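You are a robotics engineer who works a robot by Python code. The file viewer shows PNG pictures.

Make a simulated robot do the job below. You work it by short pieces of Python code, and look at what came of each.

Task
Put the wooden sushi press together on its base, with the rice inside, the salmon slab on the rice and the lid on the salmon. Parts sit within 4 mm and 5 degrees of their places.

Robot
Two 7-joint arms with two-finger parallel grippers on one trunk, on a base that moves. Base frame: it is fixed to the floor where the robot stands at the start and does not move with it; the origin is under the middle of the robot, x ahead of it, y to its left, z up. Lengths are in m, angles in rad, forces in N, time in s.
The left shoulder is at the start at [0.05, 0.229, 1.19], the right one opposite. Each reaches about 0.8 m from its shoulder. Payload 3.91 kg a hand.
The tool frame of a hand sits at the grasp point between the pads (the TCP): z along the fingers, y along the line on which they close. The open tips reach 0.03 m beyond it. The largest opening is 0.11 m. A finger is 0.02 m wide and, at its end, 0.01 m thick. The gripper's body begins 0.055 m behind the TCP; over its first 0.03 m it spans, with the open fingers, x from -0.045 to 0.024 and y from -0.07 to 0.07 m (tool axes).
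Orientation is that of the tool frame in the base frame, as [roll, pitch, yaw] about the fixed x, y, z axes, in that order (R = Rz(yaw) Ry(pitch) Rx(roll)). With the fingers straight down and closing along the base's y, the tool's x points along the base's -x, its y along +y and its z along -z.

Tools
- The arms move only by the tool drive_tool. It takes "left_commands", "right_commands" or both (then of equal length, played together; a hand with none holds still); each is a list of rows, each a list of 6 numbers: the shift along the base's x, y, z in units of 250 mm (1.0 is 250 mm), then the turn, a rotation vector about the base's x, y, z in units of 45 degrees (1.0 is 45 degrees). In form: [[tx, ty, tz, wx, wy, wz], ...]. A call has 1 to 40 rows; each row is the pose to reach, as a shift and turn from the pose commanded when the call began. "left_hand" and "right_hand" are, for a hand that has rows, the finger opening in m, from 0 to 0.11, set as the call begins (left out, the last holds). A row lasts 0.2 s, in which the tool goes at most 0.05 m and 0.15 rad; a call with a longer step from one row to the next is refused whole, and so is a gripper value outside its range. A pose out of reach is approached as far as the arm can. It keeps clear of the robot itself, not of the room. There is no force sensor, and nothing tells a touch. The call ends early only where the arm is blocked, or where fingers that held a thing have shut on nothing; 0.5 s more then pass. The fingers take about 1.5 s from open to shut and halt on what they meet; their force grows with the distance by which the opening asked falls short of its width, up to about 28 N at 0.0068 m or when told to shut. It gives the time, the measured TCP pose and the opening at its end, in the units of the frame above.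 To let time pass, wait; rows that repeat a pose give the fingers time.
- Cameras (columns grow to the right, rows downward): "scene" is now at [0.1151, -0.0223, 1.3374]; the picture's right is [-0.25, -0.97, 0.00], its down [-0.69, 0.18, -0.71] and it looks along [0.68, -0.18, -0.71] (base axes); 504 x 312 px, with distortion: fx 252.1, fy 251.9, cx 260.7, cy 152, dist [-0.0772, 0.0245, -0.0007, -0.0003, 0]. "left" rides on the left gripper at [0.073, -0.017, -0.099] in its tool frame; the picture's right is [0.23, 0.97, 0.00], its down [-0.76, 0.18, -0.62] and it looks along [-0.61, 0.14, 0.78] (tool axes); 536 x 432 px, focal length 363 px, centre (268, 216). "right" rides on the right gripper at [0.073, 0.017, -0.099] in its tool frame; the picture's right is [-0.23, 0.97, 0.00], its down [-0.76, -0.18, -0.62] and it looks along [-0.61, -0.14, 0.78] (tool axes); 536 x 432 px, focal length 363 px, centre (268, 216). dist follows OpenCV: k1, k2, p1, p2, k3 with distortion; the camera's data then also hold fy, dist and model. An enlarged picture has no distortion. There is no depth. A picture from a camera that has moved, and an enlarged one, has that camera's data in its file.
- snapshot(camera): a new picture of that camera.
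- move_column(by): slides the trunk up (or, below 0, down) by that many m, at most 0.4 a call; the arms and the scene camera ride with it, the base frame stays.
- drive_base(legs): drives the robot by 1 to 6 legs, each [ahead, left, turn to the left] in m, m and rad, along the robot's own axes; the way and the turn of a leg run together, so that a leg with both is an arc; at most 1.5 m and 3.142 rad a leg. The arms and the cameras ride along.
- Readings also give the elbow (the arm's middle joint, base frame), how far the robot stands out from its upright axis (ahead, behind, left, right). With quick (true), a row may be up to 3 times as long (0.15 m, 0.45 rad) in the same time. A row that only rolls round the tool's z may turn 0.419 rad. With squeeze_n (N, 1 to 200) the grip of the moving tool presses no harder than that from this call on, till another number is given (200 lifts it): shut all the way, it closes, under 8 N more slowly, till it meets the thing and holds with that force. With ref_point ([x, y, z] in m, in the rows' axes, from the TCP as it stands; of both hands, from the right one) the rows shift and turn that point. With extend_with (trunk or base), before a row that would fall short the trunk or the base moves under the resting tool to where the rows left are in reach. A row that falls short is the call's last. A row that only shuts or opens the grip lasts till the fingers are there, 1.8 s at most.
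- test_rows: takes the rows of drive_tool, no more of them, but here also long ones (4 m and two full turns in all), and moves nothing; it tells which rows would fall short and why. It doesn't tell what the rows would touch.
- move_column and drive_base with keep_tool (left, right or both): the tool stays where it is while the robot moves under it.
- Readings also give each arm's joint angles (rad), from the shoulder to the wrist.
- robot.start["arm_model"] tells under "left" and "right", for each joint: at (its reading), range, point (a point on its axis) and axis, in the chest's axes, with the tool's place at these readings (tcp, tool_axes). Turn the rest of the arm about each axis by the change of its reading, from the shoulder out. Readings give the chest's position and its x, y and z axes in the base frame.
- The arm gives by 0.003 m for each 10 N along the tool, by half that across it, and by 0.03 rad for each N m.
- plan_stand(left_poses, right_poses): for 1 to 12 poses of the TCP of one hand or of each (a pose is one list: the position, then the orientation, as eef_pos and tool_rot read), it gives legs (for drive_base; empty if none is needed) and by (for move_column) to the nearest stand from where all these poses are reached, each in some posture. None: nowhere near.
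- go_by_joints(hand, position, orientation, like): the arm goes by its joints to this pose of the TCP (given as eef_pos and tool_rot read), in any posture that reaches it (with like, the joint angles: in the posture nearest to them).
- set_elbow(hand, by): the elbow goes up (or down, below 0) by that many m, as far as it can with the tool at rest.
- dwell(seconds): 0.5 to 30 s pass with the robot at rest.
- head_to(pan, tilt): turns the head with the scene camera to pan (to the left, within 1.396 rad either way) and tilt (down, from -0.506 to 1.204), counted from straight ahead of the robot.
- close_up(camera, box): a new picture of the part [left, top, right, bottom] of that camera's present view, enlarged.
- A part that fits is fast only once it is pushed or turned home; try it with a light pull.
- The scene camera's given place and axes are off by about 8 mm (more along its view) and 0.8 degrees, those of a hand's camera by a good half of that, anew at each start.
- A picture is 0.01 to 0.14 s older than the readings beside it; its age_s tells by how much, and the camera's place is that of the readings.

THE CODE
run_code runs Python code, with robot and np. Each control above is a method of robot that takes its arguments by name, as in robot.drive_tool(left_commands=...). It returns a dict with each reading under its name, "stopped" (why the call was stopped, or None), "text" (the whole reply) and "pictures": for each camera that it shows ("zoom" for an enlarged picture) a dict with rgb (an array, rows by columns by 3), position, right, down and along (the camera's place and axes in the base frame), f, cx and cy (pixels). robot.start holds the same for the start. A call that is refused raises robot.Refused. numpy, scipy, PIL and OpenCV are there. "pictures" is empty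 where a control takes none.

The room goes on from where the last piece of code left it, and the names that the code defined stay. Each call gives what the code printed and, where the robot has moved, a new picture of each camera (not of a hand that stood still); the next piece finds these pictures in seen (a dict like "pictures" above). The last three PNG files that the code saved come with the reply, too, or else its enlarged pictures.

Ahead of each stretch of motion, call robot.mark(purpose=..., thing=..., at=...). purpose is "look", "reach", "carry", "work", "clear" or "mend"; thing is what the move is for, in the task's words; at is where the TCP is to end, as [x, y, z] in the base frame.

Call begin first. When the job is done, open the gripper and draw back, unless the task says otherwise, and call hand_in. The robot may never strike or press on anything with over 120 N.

Request:
begin()

```text
The code runs in /workdir/runs/start0.
t: 0.0
left_eef_pos: [0.4138, 0.0479, 1.218]
left_tool_rot: [-3.141, -0.001, -3.142]
left_grip_width: 0.11
left_joint angles: [2.021, 0.36, -1.452, 1.562, -1.136, 1.836, -1.852]
left_elbow: [0.316, 0.3177, 1.3199]
right_eef_pos: [0.2887, -0.2018, 1.1857]
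right_tool_rot: [3.141, 0.0, 3.141]
right_grip_width: 0.1102
right_joint angles: [-0.141, 2.398, 0.674, 2.232, -0.674, 1.363, -2.224]
right_elbow: [0.0996, -0.4302, 1.4222]
trunk travel left (down, up): [-0.41, 0.093]
robot x, y, heading: [-0.0025, -0.0019, -0.003]
stands out: [0.459, 0.295, 0.381, 0.501]
chest position: [-0.0003, 0.0008, 1.1892]
chest axes: [[1.0, 0.0, 0.0], [0.0, 1.0, 0.0], [0.0, 0.0, 1.0]]
head pan, tilt: [-0.253, 0.787]
at 0 s; pictures: scene, right, left
```

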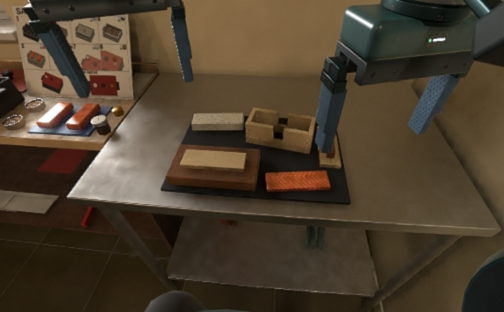

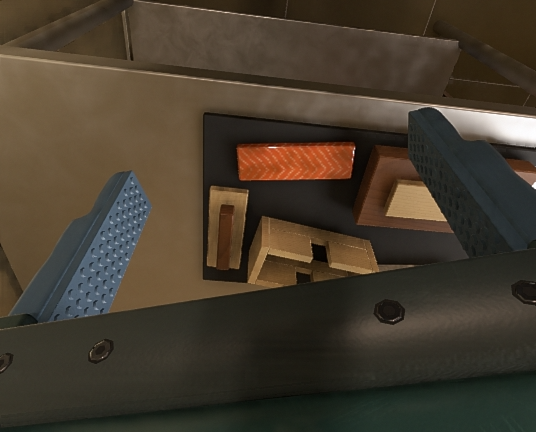

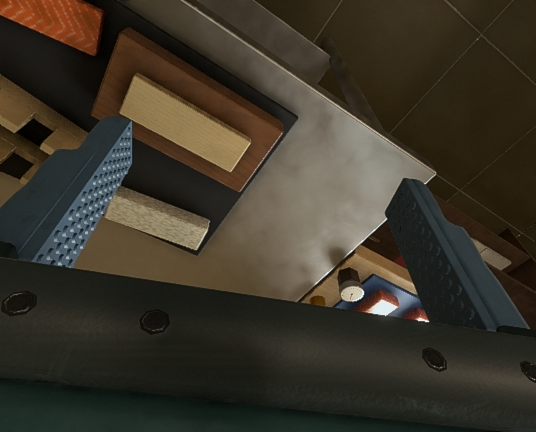

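```python
import json, pickle
from PIL import Image
print(robot.start.keys())
for k,v in robot.start['pictures'].items():
    print(k,{a:b for a,b in v.items() if a!='rgb'})
print(robot.start['arm_model'])
z1=robot.close_up(camera='scene',box=[150,90,360,220])
z2=robot.close_up(camera='scene',box=[0,0,160,140])
for z in (z1,z2):
    print({a:(b if a!='rgb' else b.shape) for a,b in z['pictures']['zoom'].items()})
```

```text
dict_keys(['stopped', 'text', 't', 'left_eef_pos', 'left_tool_rot', 'left_grip_width', 'left_joint angles', 'left_elbow', 'right_eef_pos', 'right_tool_rot', 'right_grip_width', 'right_joint angles', 'right_elbow', 'trunk travel left (down, up)', 'robot x, y, heading', 'stands out', 'chest position', 'chest axes', 'head pan, tilt', 'pictures', 'arm_model'])
scene {'position': array([ 0.1151, -0.0223,  1.3374]), 'right': array([-0.2509, -0.968 ,  0.    ]), 'down': array([-0.6853,  0.1777, -0.7062]), 'along': array([ 0.6836, -0.1772, -0.708 ]), 'f': 252.1, 'cx': 260.7, 'cy': 152.0, 'fy': 251.9, 'dist': array([-0.0772,  0.0245, -0.0007, -0.0003,  0.    ]), 'model': 'radial', 'age_s': 0.094}
right {'position': array([ 0.2159, -0.1852,  1.2854]), 'right': array([0.2271, 0.9739, 0.0016]), 'down': array([ 0.7614, -0.1786,  0.6232]), 'along': array([ 0.6073, -0.1403, -0.7821]), 'f': 362.7, 'cx': 268.0, 'cy': 216.0, 'age_s': 0.105}
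left {'position': array([0.3404, 0.0309, 1.3169]), 'right': array([-2.293e-01,  9.734e-01, -4.000e-04]), 'down': array([0.7606, 0.1794, 0.6238]), 'along': array([ 0.6073,  0.1428, -0.7815]), 'f': 362.7, 'cx': 268.0, 'cy': 216.0, 'age_s': 0.081}
{'left': {'at': [2.02161, 0.35884, -1.45159, 1.56277, -1.13691, 1.83539, -1.85127], 'range': [[-1.15192, 2.96706], [-0.40143, 2.56563], [-2.56563, 2.56563], [0.03491, 2.51327], [-2.86234, 2.86234], [-2.00713, 2.00713], [-3.00197, 3.00197]], 'point': [[0.05, 0.1646, 0.0], [0.05, 0.229, 0.0], [0.1284, 0.2617, 0.0379], [0.3165, 0.3193, 0.1317], [0.3591, 0.2374, 0.165], [0.4139, 0.0484, 0.2185], [0.4139, 0.0483, 0.1635]], 'axis': [[0.0, -1.0, 0.0], [-0.4358, 0.0, 0.9001], [-0.8428, -0.3511, -0.408], [0.4703, -0.1114, -0.8755], [-0.2687, 0.9268, -0.2623], [0.9604, 0.2785, 0.0002], [-0.0005, 0.0007, 1.0]], 'slides': [False, False, False, False, False, False, False], 'tcp': [0.414, 0.0482, 0.0285], 'tool_axes': [[-1.0, -0.0017, -0.0005], [-0.0017, 1.0, -0.0007], [0.0005, -0.0007, -1.0]]}, 'right': {'at': [-0.14207, 2.39896, 0.67335, 2.2314, -0.67422, 1.36328, -2.22372], 'range': [[-1.15192, 2.96706], [-0.40143, 2.56563], [-2.56563, 2.56563], [0.03491, 2.51327], [-2.86234, 2.86234], [-2.00713, 2.00713], [-3.00197, 3.00197]], 'point': [[0.05, -0.1646, 0.0], [0.05, -0.229, 0.0], [0.0597, -0.2919, 0.0678], [0.099, -0.4295, 0.2322], [0.1679, -0.3598, 0.2278], [0.2891, -0.2012, 0.1859], [0.2891, -0.2011, 0.1309]], 'axis': [[0.0, -1.0, 0.0], [-0.9899, 0.0, 0.1415], [0.1043, -0.6763, 0.7292], [-0.5425, 0.5759, 0.6116], [0.5942, 0.7777, -0.2052], [-0.7945, 0.6072, 0.0007], [-0.0001, 0.0011, -1.0]], 'slides': [False, False, False, False, False, False, False], 'tcp': [0.2891, -0.201, -0.0041], 'tool_axes': [[-1.0, -0.0003, 0.0001], [-0.0003, 1.0, 0.0011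], [-0.0001, 0.0011, -1.0]]}}
{'position': array([ 0.1151, -0.0223,  1.3374]), 'right': array([-0.2509, -0.968 ,  0.    ]), 'down': array([-0.6853,  0.1777, -0.7062]), 'along': array([ 0.6836, -0.1772, -0.708 ]), 'f': 593.7, 'cx': 265.9, 'cy': 148.9, 'age_s': 0.094, 'rgb': (313, 504, 3)}
{'position': array([ 0.1151, -0.0223,  1.3374]), 'right': array([-0.2509, -0.968 ,  0.    ]), 'down': array([-0.6853,  0.1777, -0.7062]), 'along': array([ 0.6836, -0.1772, -0.708 ]), 'f': 527.7, 'cx': 583.4, 'cy': 337.8, 'age_s': 0.094, 'rgb': (313, 504, 3)}
at 0 s; pictures: 002_zoom.png, 003_zoom.png
```

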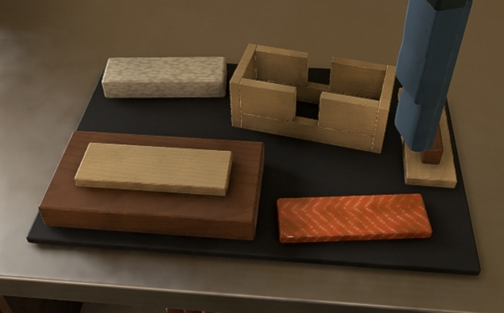

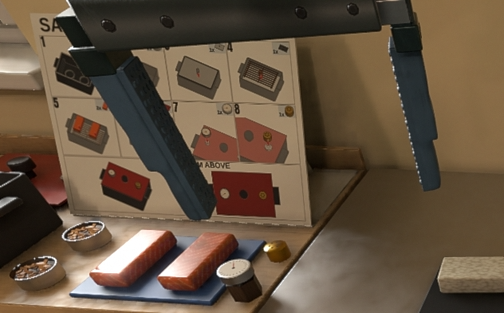

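```python
import cv2
Z={}
def zoom(name,cam,box,save=True):
    r=robot.close_up(camera=cam,box=box)
    p=r['pictures']['zoom']; Z[name]=p
    return p
def show(p,name,s=2,grid=True):
    im=cv2.resize(p['rgb'],None,fx=s,fy=s,interpolation=cv2.INTER_CUBIC)
    Image.fromarray(im).save(name+'.png')
zoom('s_frame','scene',[235,100,335,162]); show(Z['s_frame'],'s_frame')
zoom('s_base','scene',[160,135,270,203]); show(Z['s_base'],'s_base')
zoom('s_rice','scene',[178,98,262,150]); show(Z['s_rice'],'s_rice')
```

```text
at 0 s; pictures: s_frame.png, s_base.png, s_rice.png
```

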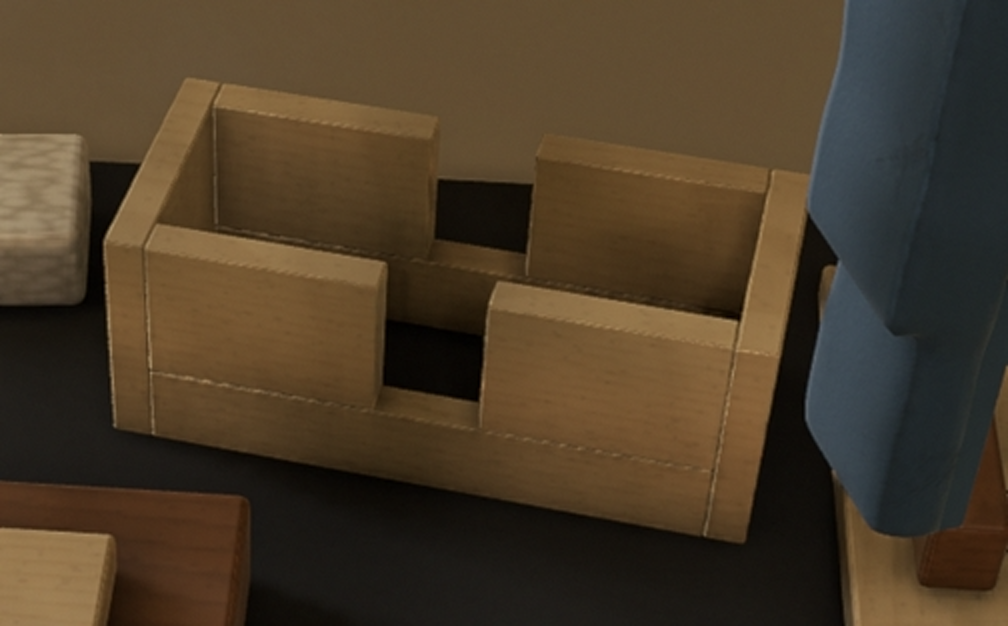

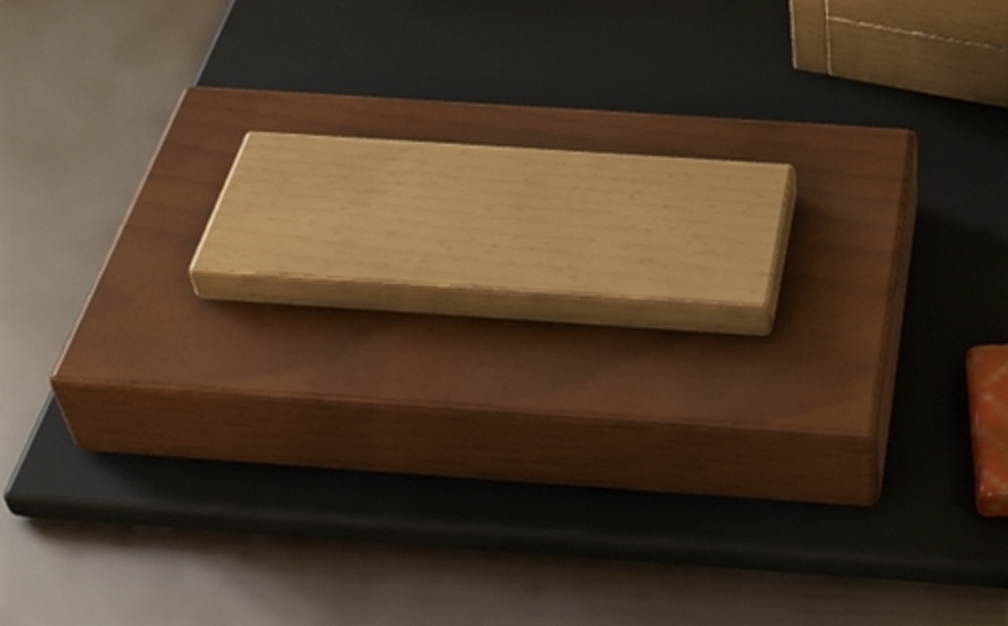

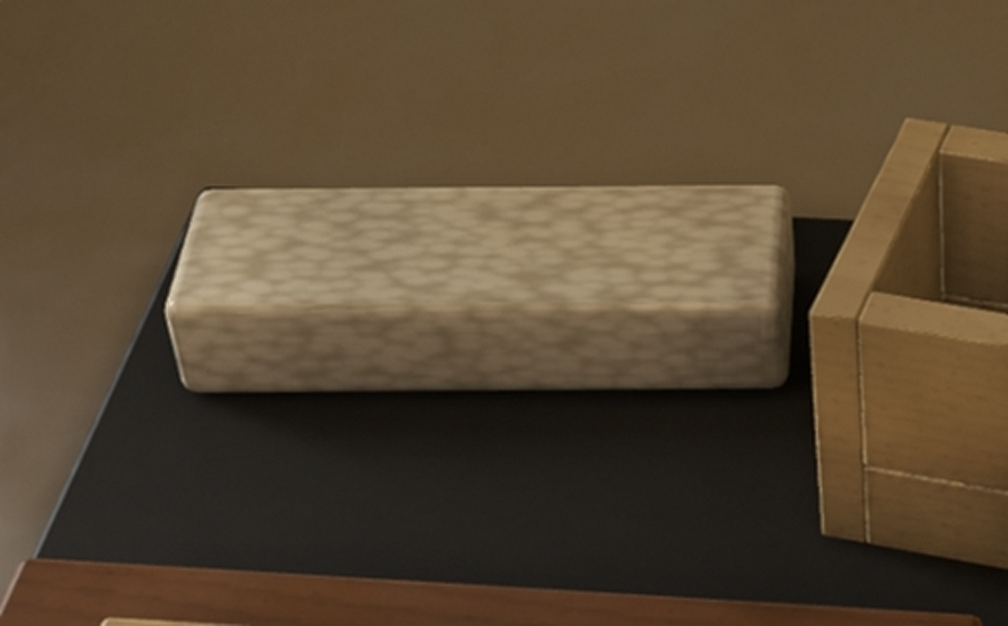

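```python
zoom('r_all','right',[195,125,405,295]); show(Z['r_all'],'r_all')
zoom('l_base','left',[80,20,300,200]); show(Z['l_base'],'l_base')
zoom('l_rice','left',[90,160,220,265]); show(Z['l_rice'],'l_rice')
for k in Z: print(k,Z[k]['rgb'].shape,Z[k]['f'],Z[k]['cx'],Z[k]['cy'])
```

```text
s_frame (313, 504, 3) 1260.1 128.7 262.3
s_base (313, 504, 3) 1138.6 461.6 77.9
s_rice (313, 504, 3) 1495.7 496.1 324.2
r_all (432, 536, 3) 921.8 186.7 231.2
l_base (432, 536, 3) 870.6 455.2 470.4
l_rice (432, 536, 3) 1492.4 732.9 230.4
at 0 s; pictures: r_all.png, l_base.png, l_rice.png
```

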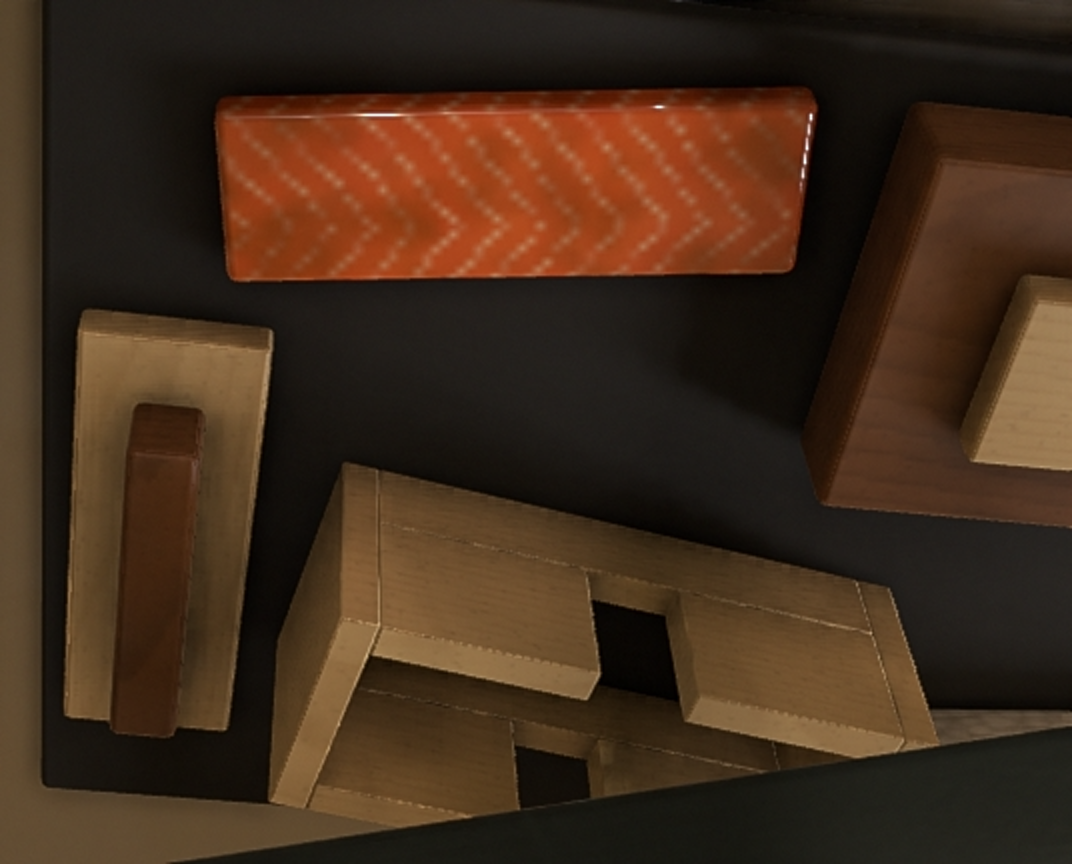

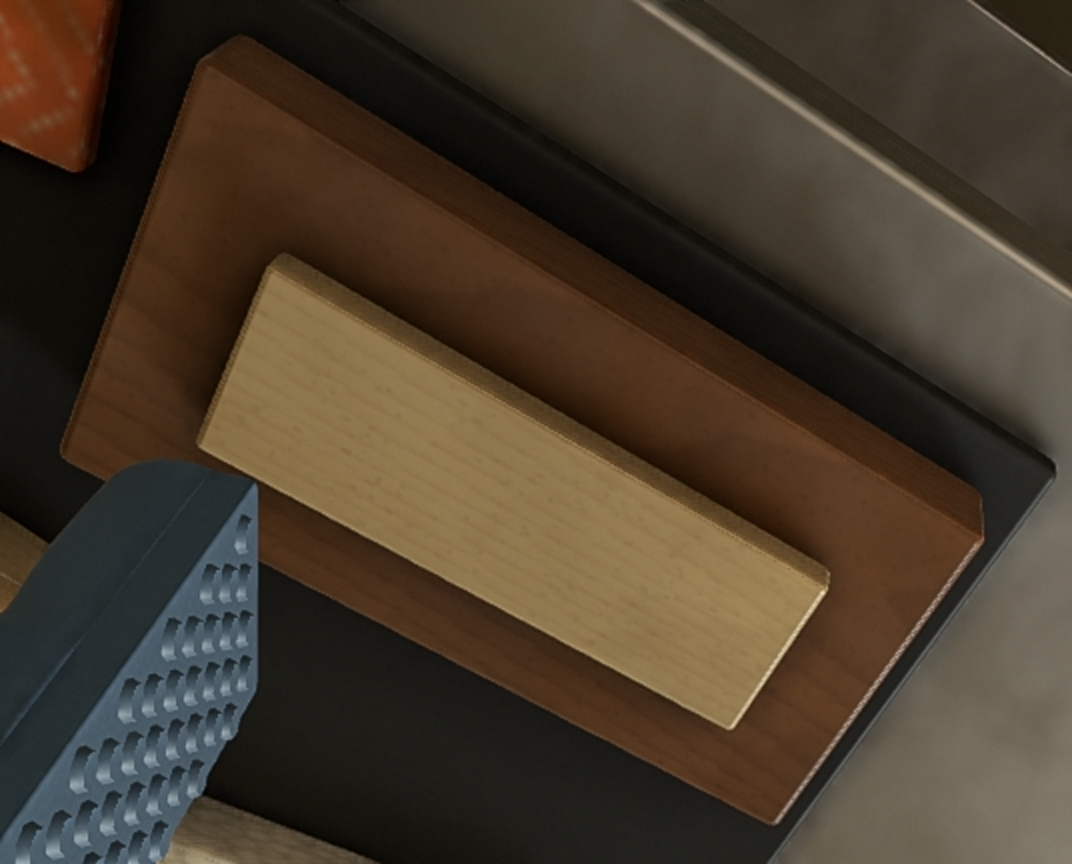

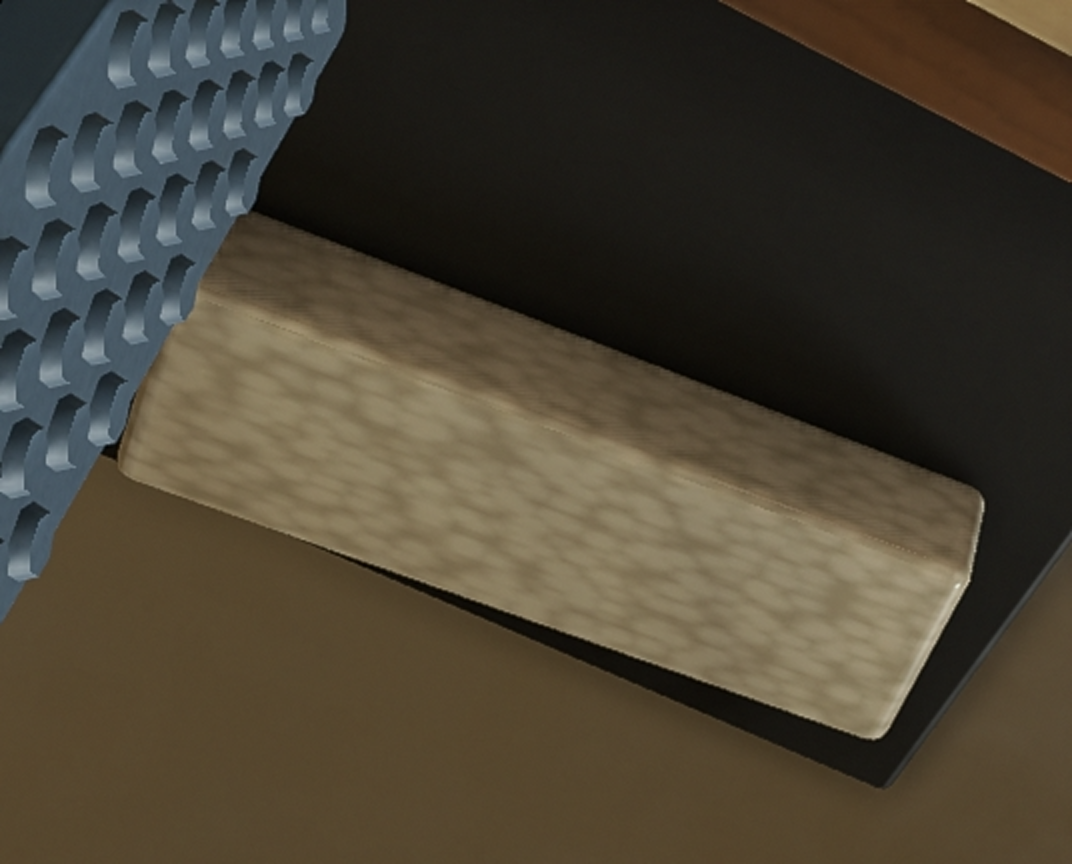

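```python
zoom('s_sal','scene',[255,140,360,210]); show(Z['s_sal'],'s_sal')
zoom('l_frame','left',[0,0,150,200]); show(Z['l_frame'],'l_frame')
zoom('r_base','right',[340,120,536,280]); show(Z['r_base'],'r_base')
def ray(p,u,v,s=2):
    u=(u+0.5)/s-0.5; v=(v+0.5)/s-0.5
    d=p['along']+p['right']*(u-p['cx'])/p['f']+p['down']*(v-p['cy'])/p['f']
    return p['position'],d/np.linalg.norm(d)
def tri(obs):
    A=np.zeros((3,3));b=np.zeros(3);R=[]
    for n,u,v in obs:
        o,d=ray(Z[n],u,v);M=np.eye(3)-np.outer(d,d);A+=M;b+=M@o;R.append((o,M))
    x=np.linalg.solve(A,b)
    return x,[round(1000*np.linalg.norm(M@(x-o)),1) for o,M in R]
np.set_printoptions(precision=4,suppress=True)
print('plinth NL',tri([('s_base',189,269),('l_base',829,586)]))
print('plinth FL',tri([('s_base',247,131),('l_base',733,730)]))
print('plinth FR',tri([('s_base',795,165),('l_base',199,446),('r_all',972,462)]))
print('plinth NR',tri([('s_base',769,305),('l_base',271,269),('r_all',1031,302)]))
print('base NR top',tri([('s_base',876,438),('l_base',202,66),('r_all',941,159)]))
print('base FR top',tri([('s_base',914,130),('l_base',63,457),('r_all',823,505)]))
print('frame NR top',tri([('s_frame',779,355),('r_all',342,621)]))
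print('frame NR bot',tri([('s_frame',745,543),('r_all',344,462)]))
print('frame NL bot',tri([('s_frame',113,428),('r_all',890,588)]))
print('rice FL top',tri([('s_rice',200,187),('l_rice',880,744)]))
```

```text
plinth NL (array([0.5581, 0.0621, 0.8878]), [np.float64(2.8), np.float64(2.8)])
plinth FL (array([0.6098, 0.0447, 0.8863]), [np.float64(3.1), np.float64(3.1)])
plinth FR (array([ 0.5497, -0.0996,  0.8988]), [np.float64(4.3), np.float64(3.2), np.float64(2.3)])
plinth NR (array([ 0.5024, -0.0829,  0.8971]), [np.float64(3.9), np.float64(3.0), np.float64(2.0)])
base NR top (array([ 0.464 , -0.1013,  0.8846]), [np.float64(4.3), np.float64(3.8), np.float64(2.2)])
base FR top (array([ 0.5673, -0.1378,  0.886 ]), [np.float64(4.3), np.float64(3.3), np.float64(2.0)])
frame NR top (array([ 0.5561, -0.274 ,  0.9111]), [np.float64(2.4), np.float64(2.4)])
frame NR bot (array([ 0.554 , -0.2736,  0.8438]), [np.float64(2.0), np.float64(2.0)])
frame NL bot (array([ 0.6407, -0.1147,  0.847 ]), [np.float64(2.6), np.float64(2.6)])
rice FL top (array([0.7875, 0.0149, 0.8688]), [np.float64(3.8), np.float64(3.8)])
at 0 s; pictures: s_sal.png, l_frame.png, r_base.png
```

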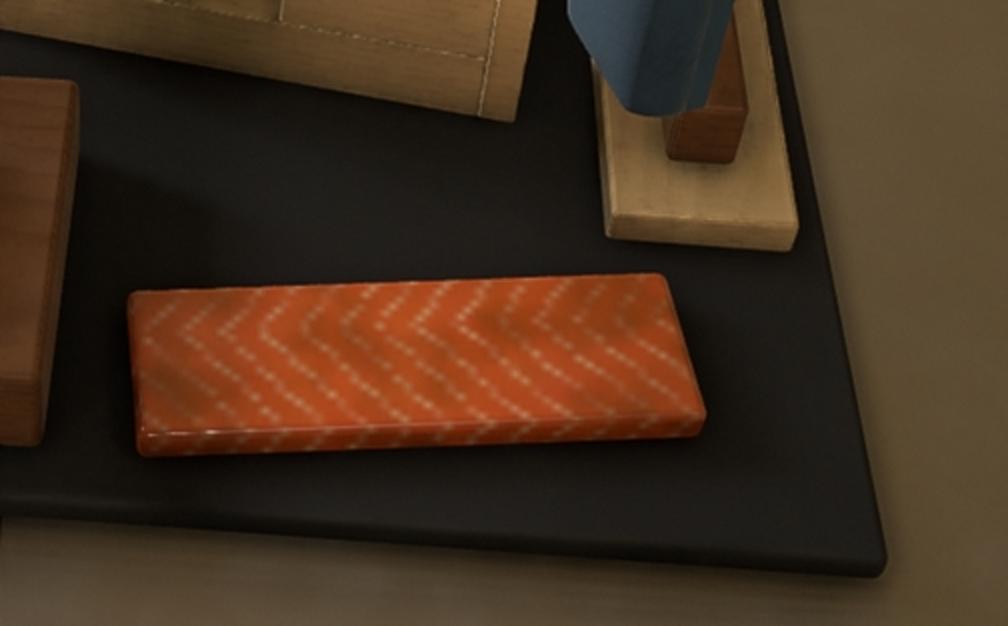

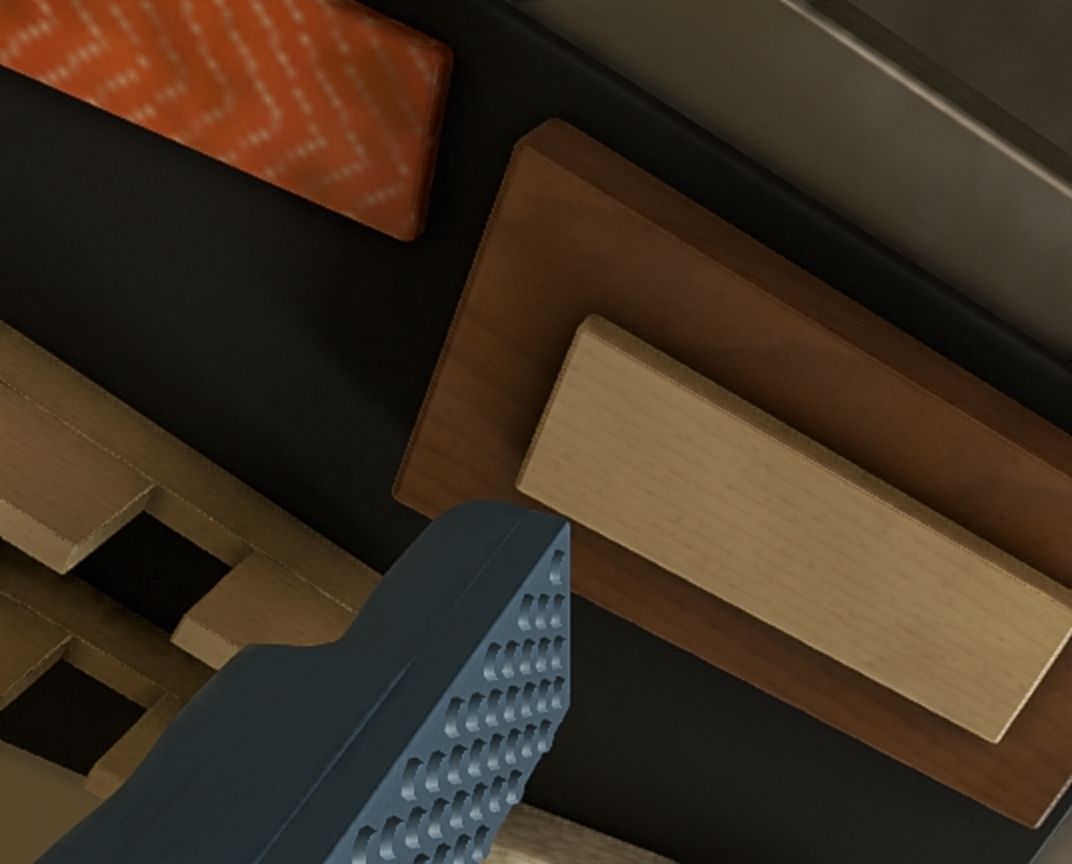

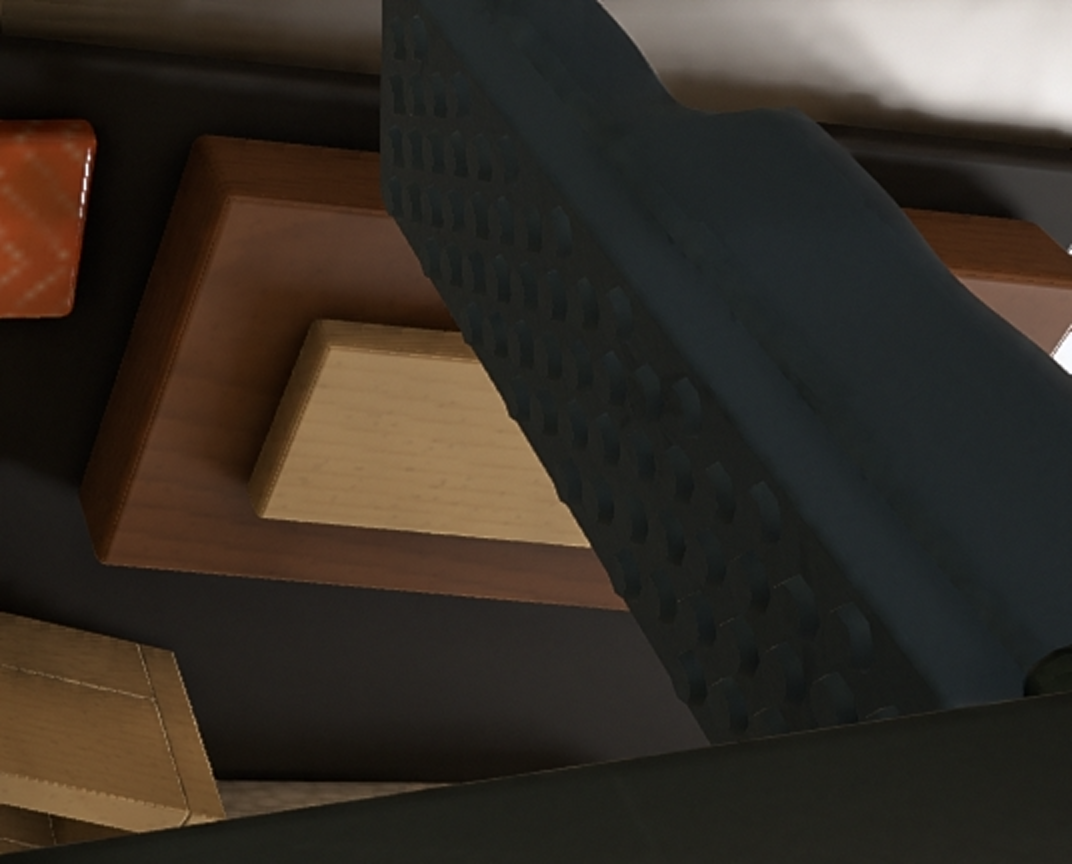

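```python
from scipy.optimize import least_squares
from scipy.spatial.transform import Rotation as Rot
P=dict(z0=0.85,
 b_x=.555,b_y=-.02,b_t=-.36,bw=.11,bl=.21,bh=.03,pw=.052,pl=.155,ph=.012,
 f_x=.63,f_y=-.21,f_t=-.5,fw=.078,fl=.18,fh=.067,ft=.012,sw=.03,sh=.025,
 r_x=.74,r_y=-.05,r_t=-.25,rw=.05,rl=.15,rh=.03,
 s_x=.45,s_y=-.2,s_t=-.2,mw=.05,ml=.15,mh=.012,
 l_x=.57,l_y=-.35,l_t=-.36,lw=.05,ll=.15,lh=.012,hw=.02,hl=.1,hh=.025,
 m_x=.6,m_y=-.15,m_t=-.36,matw=.33,matl=.48)
for c in ('scene','left','right'):
    for i in range(6): P[f'{c}{i}']=0.
CAMOF={}
def camof(n): return CAMOF.get(n) or {'s':'scene','l':'left','r':'right'}[n[0]]
def cam(P,n):
    p=Z[n];c=camof(n)
    R=np.stack([p['right'],p['down'],p['along']],1)
    U,_,Vt=np.linalg.svd(R);R=U@Vt
    d=np.array([P[f'{c}{i}'] for i in range(6)])
    o=p['position']+R@d[:3]; R=R@Rot.from_rotvec(d[3:]).as_matrix()
    return o,R,p['f'],p['cx'],p['cy']
def proj(P,n,X,s=2,C=None):
    o,R,f,cx,cy=C or cam(P,n)
    q=(np.atleast_2d(X)-o)@R
    uv=q[:,:2]/q[:,2:]*f+[cx,cy]
    return (uv+0.5)*s-0.5
def W(P,o,loc):
    t=P[o+'_t'];c,s=np.cos(t),np.sin(t);loc=np.array(loc,float)
    return np.array([P[o+'_x']+c*loc[0]-s*loc[1],P[o+'_y']+s*loc[0]+c*loc[1],P['z0']+loc[2]])
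def pt(P,k,a,b,h):
    # a: -1 near,+1 far ; b:+1 left,-1 right ; h 0 bottom 1 top
    if k=='base': return W(P,'b',[a*P['bw']/2,b*P['bl']/2,h*P['bh']])
    if k=='pl': return W(P,'b',[a*P['pw']/2,b*P['pl']/2,P['bh']+h*P['ph']])
    if k=='fo': return W(P,'f',[a*P['fw']/2,b*P['fl']/2,h*P['fh']])
    if k=='fi': return W(P,'f',[a*(P['fw']/2-P['ft']),b*(P['fl']/2-P['ft']),h*P['fh']])
    if k=='so': return W(P,'f',[a*P['fw']/2,b*P['sw']/2,P['fh'] if h else P['sh']])
    if k=='si': return W(P,'f',[a*(P['fw']/2-P['ft']),b*P['sw']/2,P['fh'] if h else P['sh']])
    if k=='rice': return W(P,'r',[a*P['rw']/2,b*P['rl']/2,h*P['rh']])
    if k=='sal': return W(P,'s',[a*P['mw']/2,b*P['ml']/2,h*P['mh']])
    if k=='lid': return W(P,'l',[a*P['ll']/2,b*P['lw']/2,h*P['lh']])
    if k=='han': return W(P,'l',[a*P['hl']/2,b*P['hw']/2,P['lh']+h*P['hh']])
    if k=='mat': return W(P,'m',[a*P['matw']/2,b*P['matl']/2,0])
OBS=[
('s_base','pl',-1,1,1,188,270),('s_base','pl',1,1,1,247,130),('s_base','pl',1,-1,1,796,164),('s_base','pl',-1,-1,1,770,306),('s_base','pl',-1,-1,0,770,337),('s_base','pl',-1,1,0,196,297),
('s_base','base',-1,1,1,50,379),('s_base','base',1,1,1,188,86),('s_base','base',1,-1,1,916,129),('s_base','base',-1,-1,1,878,438),('s_base','base',-1,-1,0,877,508),('s_base','base',-1,1,0,79,450),
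('l_base','pl',-1,1,1,830,586),('l_base','pl',1,1,1,733,732),('l_base','pl',1,-1,1,196,447),('l_base','pl',-1,-1,1,270,268),('l_base','pl',-1,-1,0,284,251),('l_base','pl',-1,1,0,830,568),
('l_base','base',-1,-1,1,200,64),('l_base','base',1,-1,1,59,457),('l_base','base',1,1,1,776,827),('l_base','base',-1,1,1,985,540),('l_base','base',-1,1,0,981,492),('l_base','base',-1,-1,0,243,33),
('r_base','pl',-1,-1,1,328,346),('r_base','pl',1,-1,1,259,518),('r_base','pl',-1,-1,0,315,319),('r_base','base',-1,-1,1,230,195),('r_base','base',1,-1,1,100,565),('r_base','base',-1,-1,0,198,134),('r_base','base',1,-1,0,79,494),
('s_frame','fo',-1,1,1,104,242),('s_frame','fo',1,1,1,186,77),('s_frame','fo',-1,-1,1,780,355),('s_frame','fo',-1,-1,0,745,543),('s_frame','fo',-1,1,0,113,428),
('s_frame','fi',-1,1,1,156,223),('s_frame','fi',1,1,1,214,106),('s_frame','fi',1,-1,1,767,193),('s_frame','fi',-1,-1,1,740,321),
('s_frame','so',-1,1,1,380,287),('s_frame','si',-1,1,1,387,262),('s_frame','so',-1,-1,1,489,308),('s_frame','si',-1,-1,1,497,281),('s_frame','so',1,1,1,439,117),('s_frame','so',1,-1,1,543,134),('s_frame','si',1,-1,1,536,157),('s_frame','so',-1,-1,0,479,430),('s_frame','so',-1,1,0,376,410),('s_frame','si',1,1,0,427,261),
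('r_all','fo',-1,-1,1,342,621),('r_all','fo',-1,-1,0,343,462),('r_all','fo',-1,1,0,891,588),('r_all','fo',1,-1,1,270,803),('r_all','fi',-1,-1,1,369,655),('r_all','so',-1,-1,1,599,669),('r_all','si',-1,-1,1,589,699),('r_all','si',-1,1,1,686,722),('r_all','so',-1,1,1,697,693),('r_all','so',-1,-1,0,588,571),('r_all','so',-1,1,0,679,591),('r_all','si',1,-1,0,512,720),
('l_frame','so',-1,-1,0,153,484),('l_frame','so',-1,1,0,252,547),('l_frame','si',-1,-1,1,63,574),('l_frame','si',-1,1,1,171,640),('l_frame','si',1,-1,0,71,637),
('s_rice','rice',1,1,1,200,185),('s_rice','rice',1,-1,1,791,183),('s_rice','rice',-1,1,1,163,313),('s_rice','rice',-1,1,0,184,394),('s_rice','rice',-1,-1,0,784,391),('s_rice','rice',-1,-1,1,782,312),
('l_rice','rice',1,1,1,882,746),('l_rice','rice',-1,1,1,972,573),('l_rice','rice',-1,1,0,987,492),('l_rice','rice',1,-1,1,113,474),
('s_sal','sal',1,1,1,127,291),('s_sal','sal',1,-1,1,664,272),('s_sal','sal',-1,-1,1,708,412),('s_sal','sal',-1,-1,0,703,436),('s_sal','sal',-1,1,0,139,458),('s_sal','sal',-1,1,1,137,434),
('r_all','sal',1,-1,1,228,283),('r_all','sal',1,1,1,794,273),('r_all','sal',-1,1,0,813,86),('r_all','sal',-1,-1,0,218,96),('r_all','sal',-1,1,1,819,104),('r_all','sal',-1,-1,1,215,114),
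('l_frame','sal',1,1,1,415,244),('l_frame','sal',-1,1,0,455,46),
('r_all','lid',-1,-1,0,83,308),('r_all','lid',-1,1,0,274,328),('r_all','lid',-1,1,1,273,350),('r_all','lid',-1,-1,1,78,331),('r_all','lid',1,-1,1,63,718),('r_all','lid',1,1,1,228,732),
('r_all','han',-1,-1,0,134,403),('r_all','han',-1,1,0,205,408),('r_all','han',-1,-1,1,127,451),('r_all','han',-1,1,1,200,457),('r_all','han',1,-1,1,109,735),('r_all','han',1,1,1,175,739),
('s_sal','lid',-1,1,0,606,238),('s_sal','lid',-1,-1,0,793,252),('s_sal','lid',-1,-1,1,800,228),('s_sal','lid',-1,1,1,611,215),('s_sal','han',-1,1,0,669,160),('s_sal','han',-1,-1,0,734,164),('s_sal','han',-1,-1,1,749,111),
('s_sal','mat',-1,-1,1,888,560),('s_base','mat',-1,1,1,3,498),('l_base','mat',-1,1,1,1057,474),('l_rice','mat',1,1,1,884,790),('r_all','mat',1,-1,1,41,787),
]
PRI={}
for c,(a,b) in dict(scene=(.006,.011),left=(.0035,.006),right=(.0035,.006)).items():
    for i in range(6): PRI[f'{c}{i}']=(0,(a*(1.5 if i==2 else 1)) if i<3 else b)
def solve(P,resf,keys):
    def F(x):
        Q=dict(P);Q.update(zip(keys,x))
        return np.concatenate([resf(Q),[(Q[k]-m)/s for k,(m,s) in PRI.items() if k in keys]])
    r=least_squares(F,[P[k] for k in keys],loss='soft_l1',f_scale=2,x_scale=0.01)
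    Q=dict(P);Q.update(zip(keys,r.x))
    sd=np.sqrt(np.diag(np.linalg.pinv(r.jac.T@r.jac)))
    return Q,dict(zip(keys,sd)),r
def res_pts(Q):
    C={n:cam(Q,n) for n in set(o[0] for o in OBS)}
    return np.concatenate([(proj(Q,n,pt(Q,k,a,b,h),C=C[n])[0]-[u,v])/2 for n,k,a,b,h,u,v in OBS])
P,sd,r=solve(P,res_pts,list(P))
for k in P: print(k,round(P[k],4),'+-',round(sd[k],4))
e=res_pts(P).reshape(-1,2)*2
print(np.sqrt((e**2).mean()))
for o,x in zip(OBS,e):
    if np.abs(x).max()>4: print(o,x)
```

```text
z0 0.8599 +- 0.0098
b_x 0.5496 +- 0.0067
b_y -0.0194 +- 0.0029
b_t -0.3441 +- 0.0043
bw 0.1101 +- 0.0022
bl 0.2123 +- 0.0043
bh 0.03 +- 0.0008
pw 0.0516 +- 0.0011
pl 0.1522 +- 0.0031
ph 0.0123 +- 0.0005
f_x 0.6201 +- 0.008
f_y -0.2118 +- 0.004
f_t -0.5163 +- 0.0046
fw 0.0768 +- 0.0016
fl 0.1765 +- 0.0035
fh 0.0665 +- 0.0014
ft 0.011 +- 0.0003
sw 0.0288 +- 0.0006
sh 0.0244 +- 0.0007
r_x 0.7278 +- 0.0101
r_y -0.0522 +- 0.0031
r_t -0.2523 +- 0.0052
rw 0.051 +- 0.0012
rl 0.1502 +- 0.0031
rh 0.0253 +- 0.0007
s_x 0.4605 +- 0.0052
s_y -0.2042 +- 0.0037
s_t -0.209 +- 0.0046
mw 0.0496 +- 0.0011
ml 0.1506 +- 0.003
mh 0.0098 +- 0.0006
l_x 0.5549 +- 0.007
l_y -0.3289 +- 0.0059
l_t -0.3579 +- 0.0048
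lw 0.0531 +- 0.0011
ll 0.1533 +- 0.0033
lh 0.011 +- 0.0007
hw 0.0196 +- 0.0006
hl 0.11 +- 0.0024
hh 0.0233 +- 0.0007
m_x 0.5908 +- 0.0075
m_y -0.1427 +- 0.0032
m_t -0.3448 +- 0.0042
matw 0.3035 +- 0.0062
matl 0.4461 +- 0.0091
scene0 0.0008 +- 0.0028
scene1 -0.0048 +- 0.0031
scene2 -0.0012 +- 0.0041
scene3 0.0007 +- 0.0024
scene4 0.0011 +- 0.0036
scene5 0.0035 +- 0.003
left0 0.0005 +- 0.0029
left1 0.0001 +- 0.003
left2 -0.0002 +- 0.0037
left3 0.0021 +- 0.0028
left4 0.004 +- 0.0038
left5 0.0026 +- 0.0036
right0 -0.0001 +- 0.0032
right1 -0.0015 +- 0.0027
right2 0.0013 +- 0.0035
right3 -0.0015 +- 0.0034
right4 0.0008 +- 0.0036
right5 -0.0001 +- 0.0034
1.3718018292328678
('r_all', 'so', -1, -1, 1, 599, 669) [2.4846 4.406 ]
('l_rice', 'rice', 1, 1, 1, 882, 746) [-4.4014 -0.1613]
at 0 s; pictures: none, as the robot has not moved
```

```python
def rot_of(yaw): # yaw = turn from the start attitude
    return [np.pi,0,float((np.pi+yaw+np.pi)%(2*np.pi)-np.pi)]
def Rof(yaw): return Rot.from_euler('xyz',rot_of(yaw))
z0=P['z0']
rp=[[P['f_x'],P['f_y'],z0+.036]+rot_of(P['f_t']-np.pi/2),
    [P['f_x'],P['f_y'],z0+.14]+rot_of(P['f_t']-np.pi/2),
    [P['b_x'],P['b_y'],z0+.066]+rot_of(P['b_t']-np.pi/2),
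    [P['b_x'],P['b_y'],z0+.18]+rot_of(P['b_t']-np.pi/2),
    [P['s_x'],P['s_y'],z0+.03]+rot_of(P['s_t']-np.pi/2),
    [P['l_x'],P['l_y'],z0+.045]+rot_of(P['l_t'])]
rr=[[P['r_x'],P['r_y'],z0+.044]+rot_of(P['r_t']-np.pi/2),[P['r_x'],P['r_y'],z0+.15]+rot_of(P['r_t']-np.pi/2)]
lp=[[P['r_x'],P['r_y'],z0+.044]+rot_of(P['r_t']+np.pi/2),[P['r_x'],P['r_y'],z0+.15]+rot_of(P['r_t']+np.pi/2),[P['b_x'],P['b_y'],z0+.09]+rot_of(P['b_t']+np.pi/2)]
f=lambda L:[[float(x) for x in p] for p in L]
print(robot.plan_stand(right_poses=f(rp))['text'])
print(robot.plan_stand(right_poses=f(rp+rr))['text'])
print(robot.plan_stand(right_poses=f(rp),left_poses=f(lp))['text'])
zoom('s_full','scene',[0,0,504,312]); show(Z['s_full'],'s_full')
zoom('s_fing','scene',[290,30,490,160]); show(Z['s_fing'],'s_fing')
zoom('s_lfing','scene',[20,0,210,110]); show(Z['s_lfing'],'s_lfing')
```

```text
legs: [[0.15, 0.075, 0.0]]
by: 0.0
legs: [[0.15, 0.075, 0.0], [0.0, 0.0, 0.262]]
by: 0.0
legs: None
by: None
at 0 s; pictures: scene, s_full.png, s_fing.png, s_lfing.png
```

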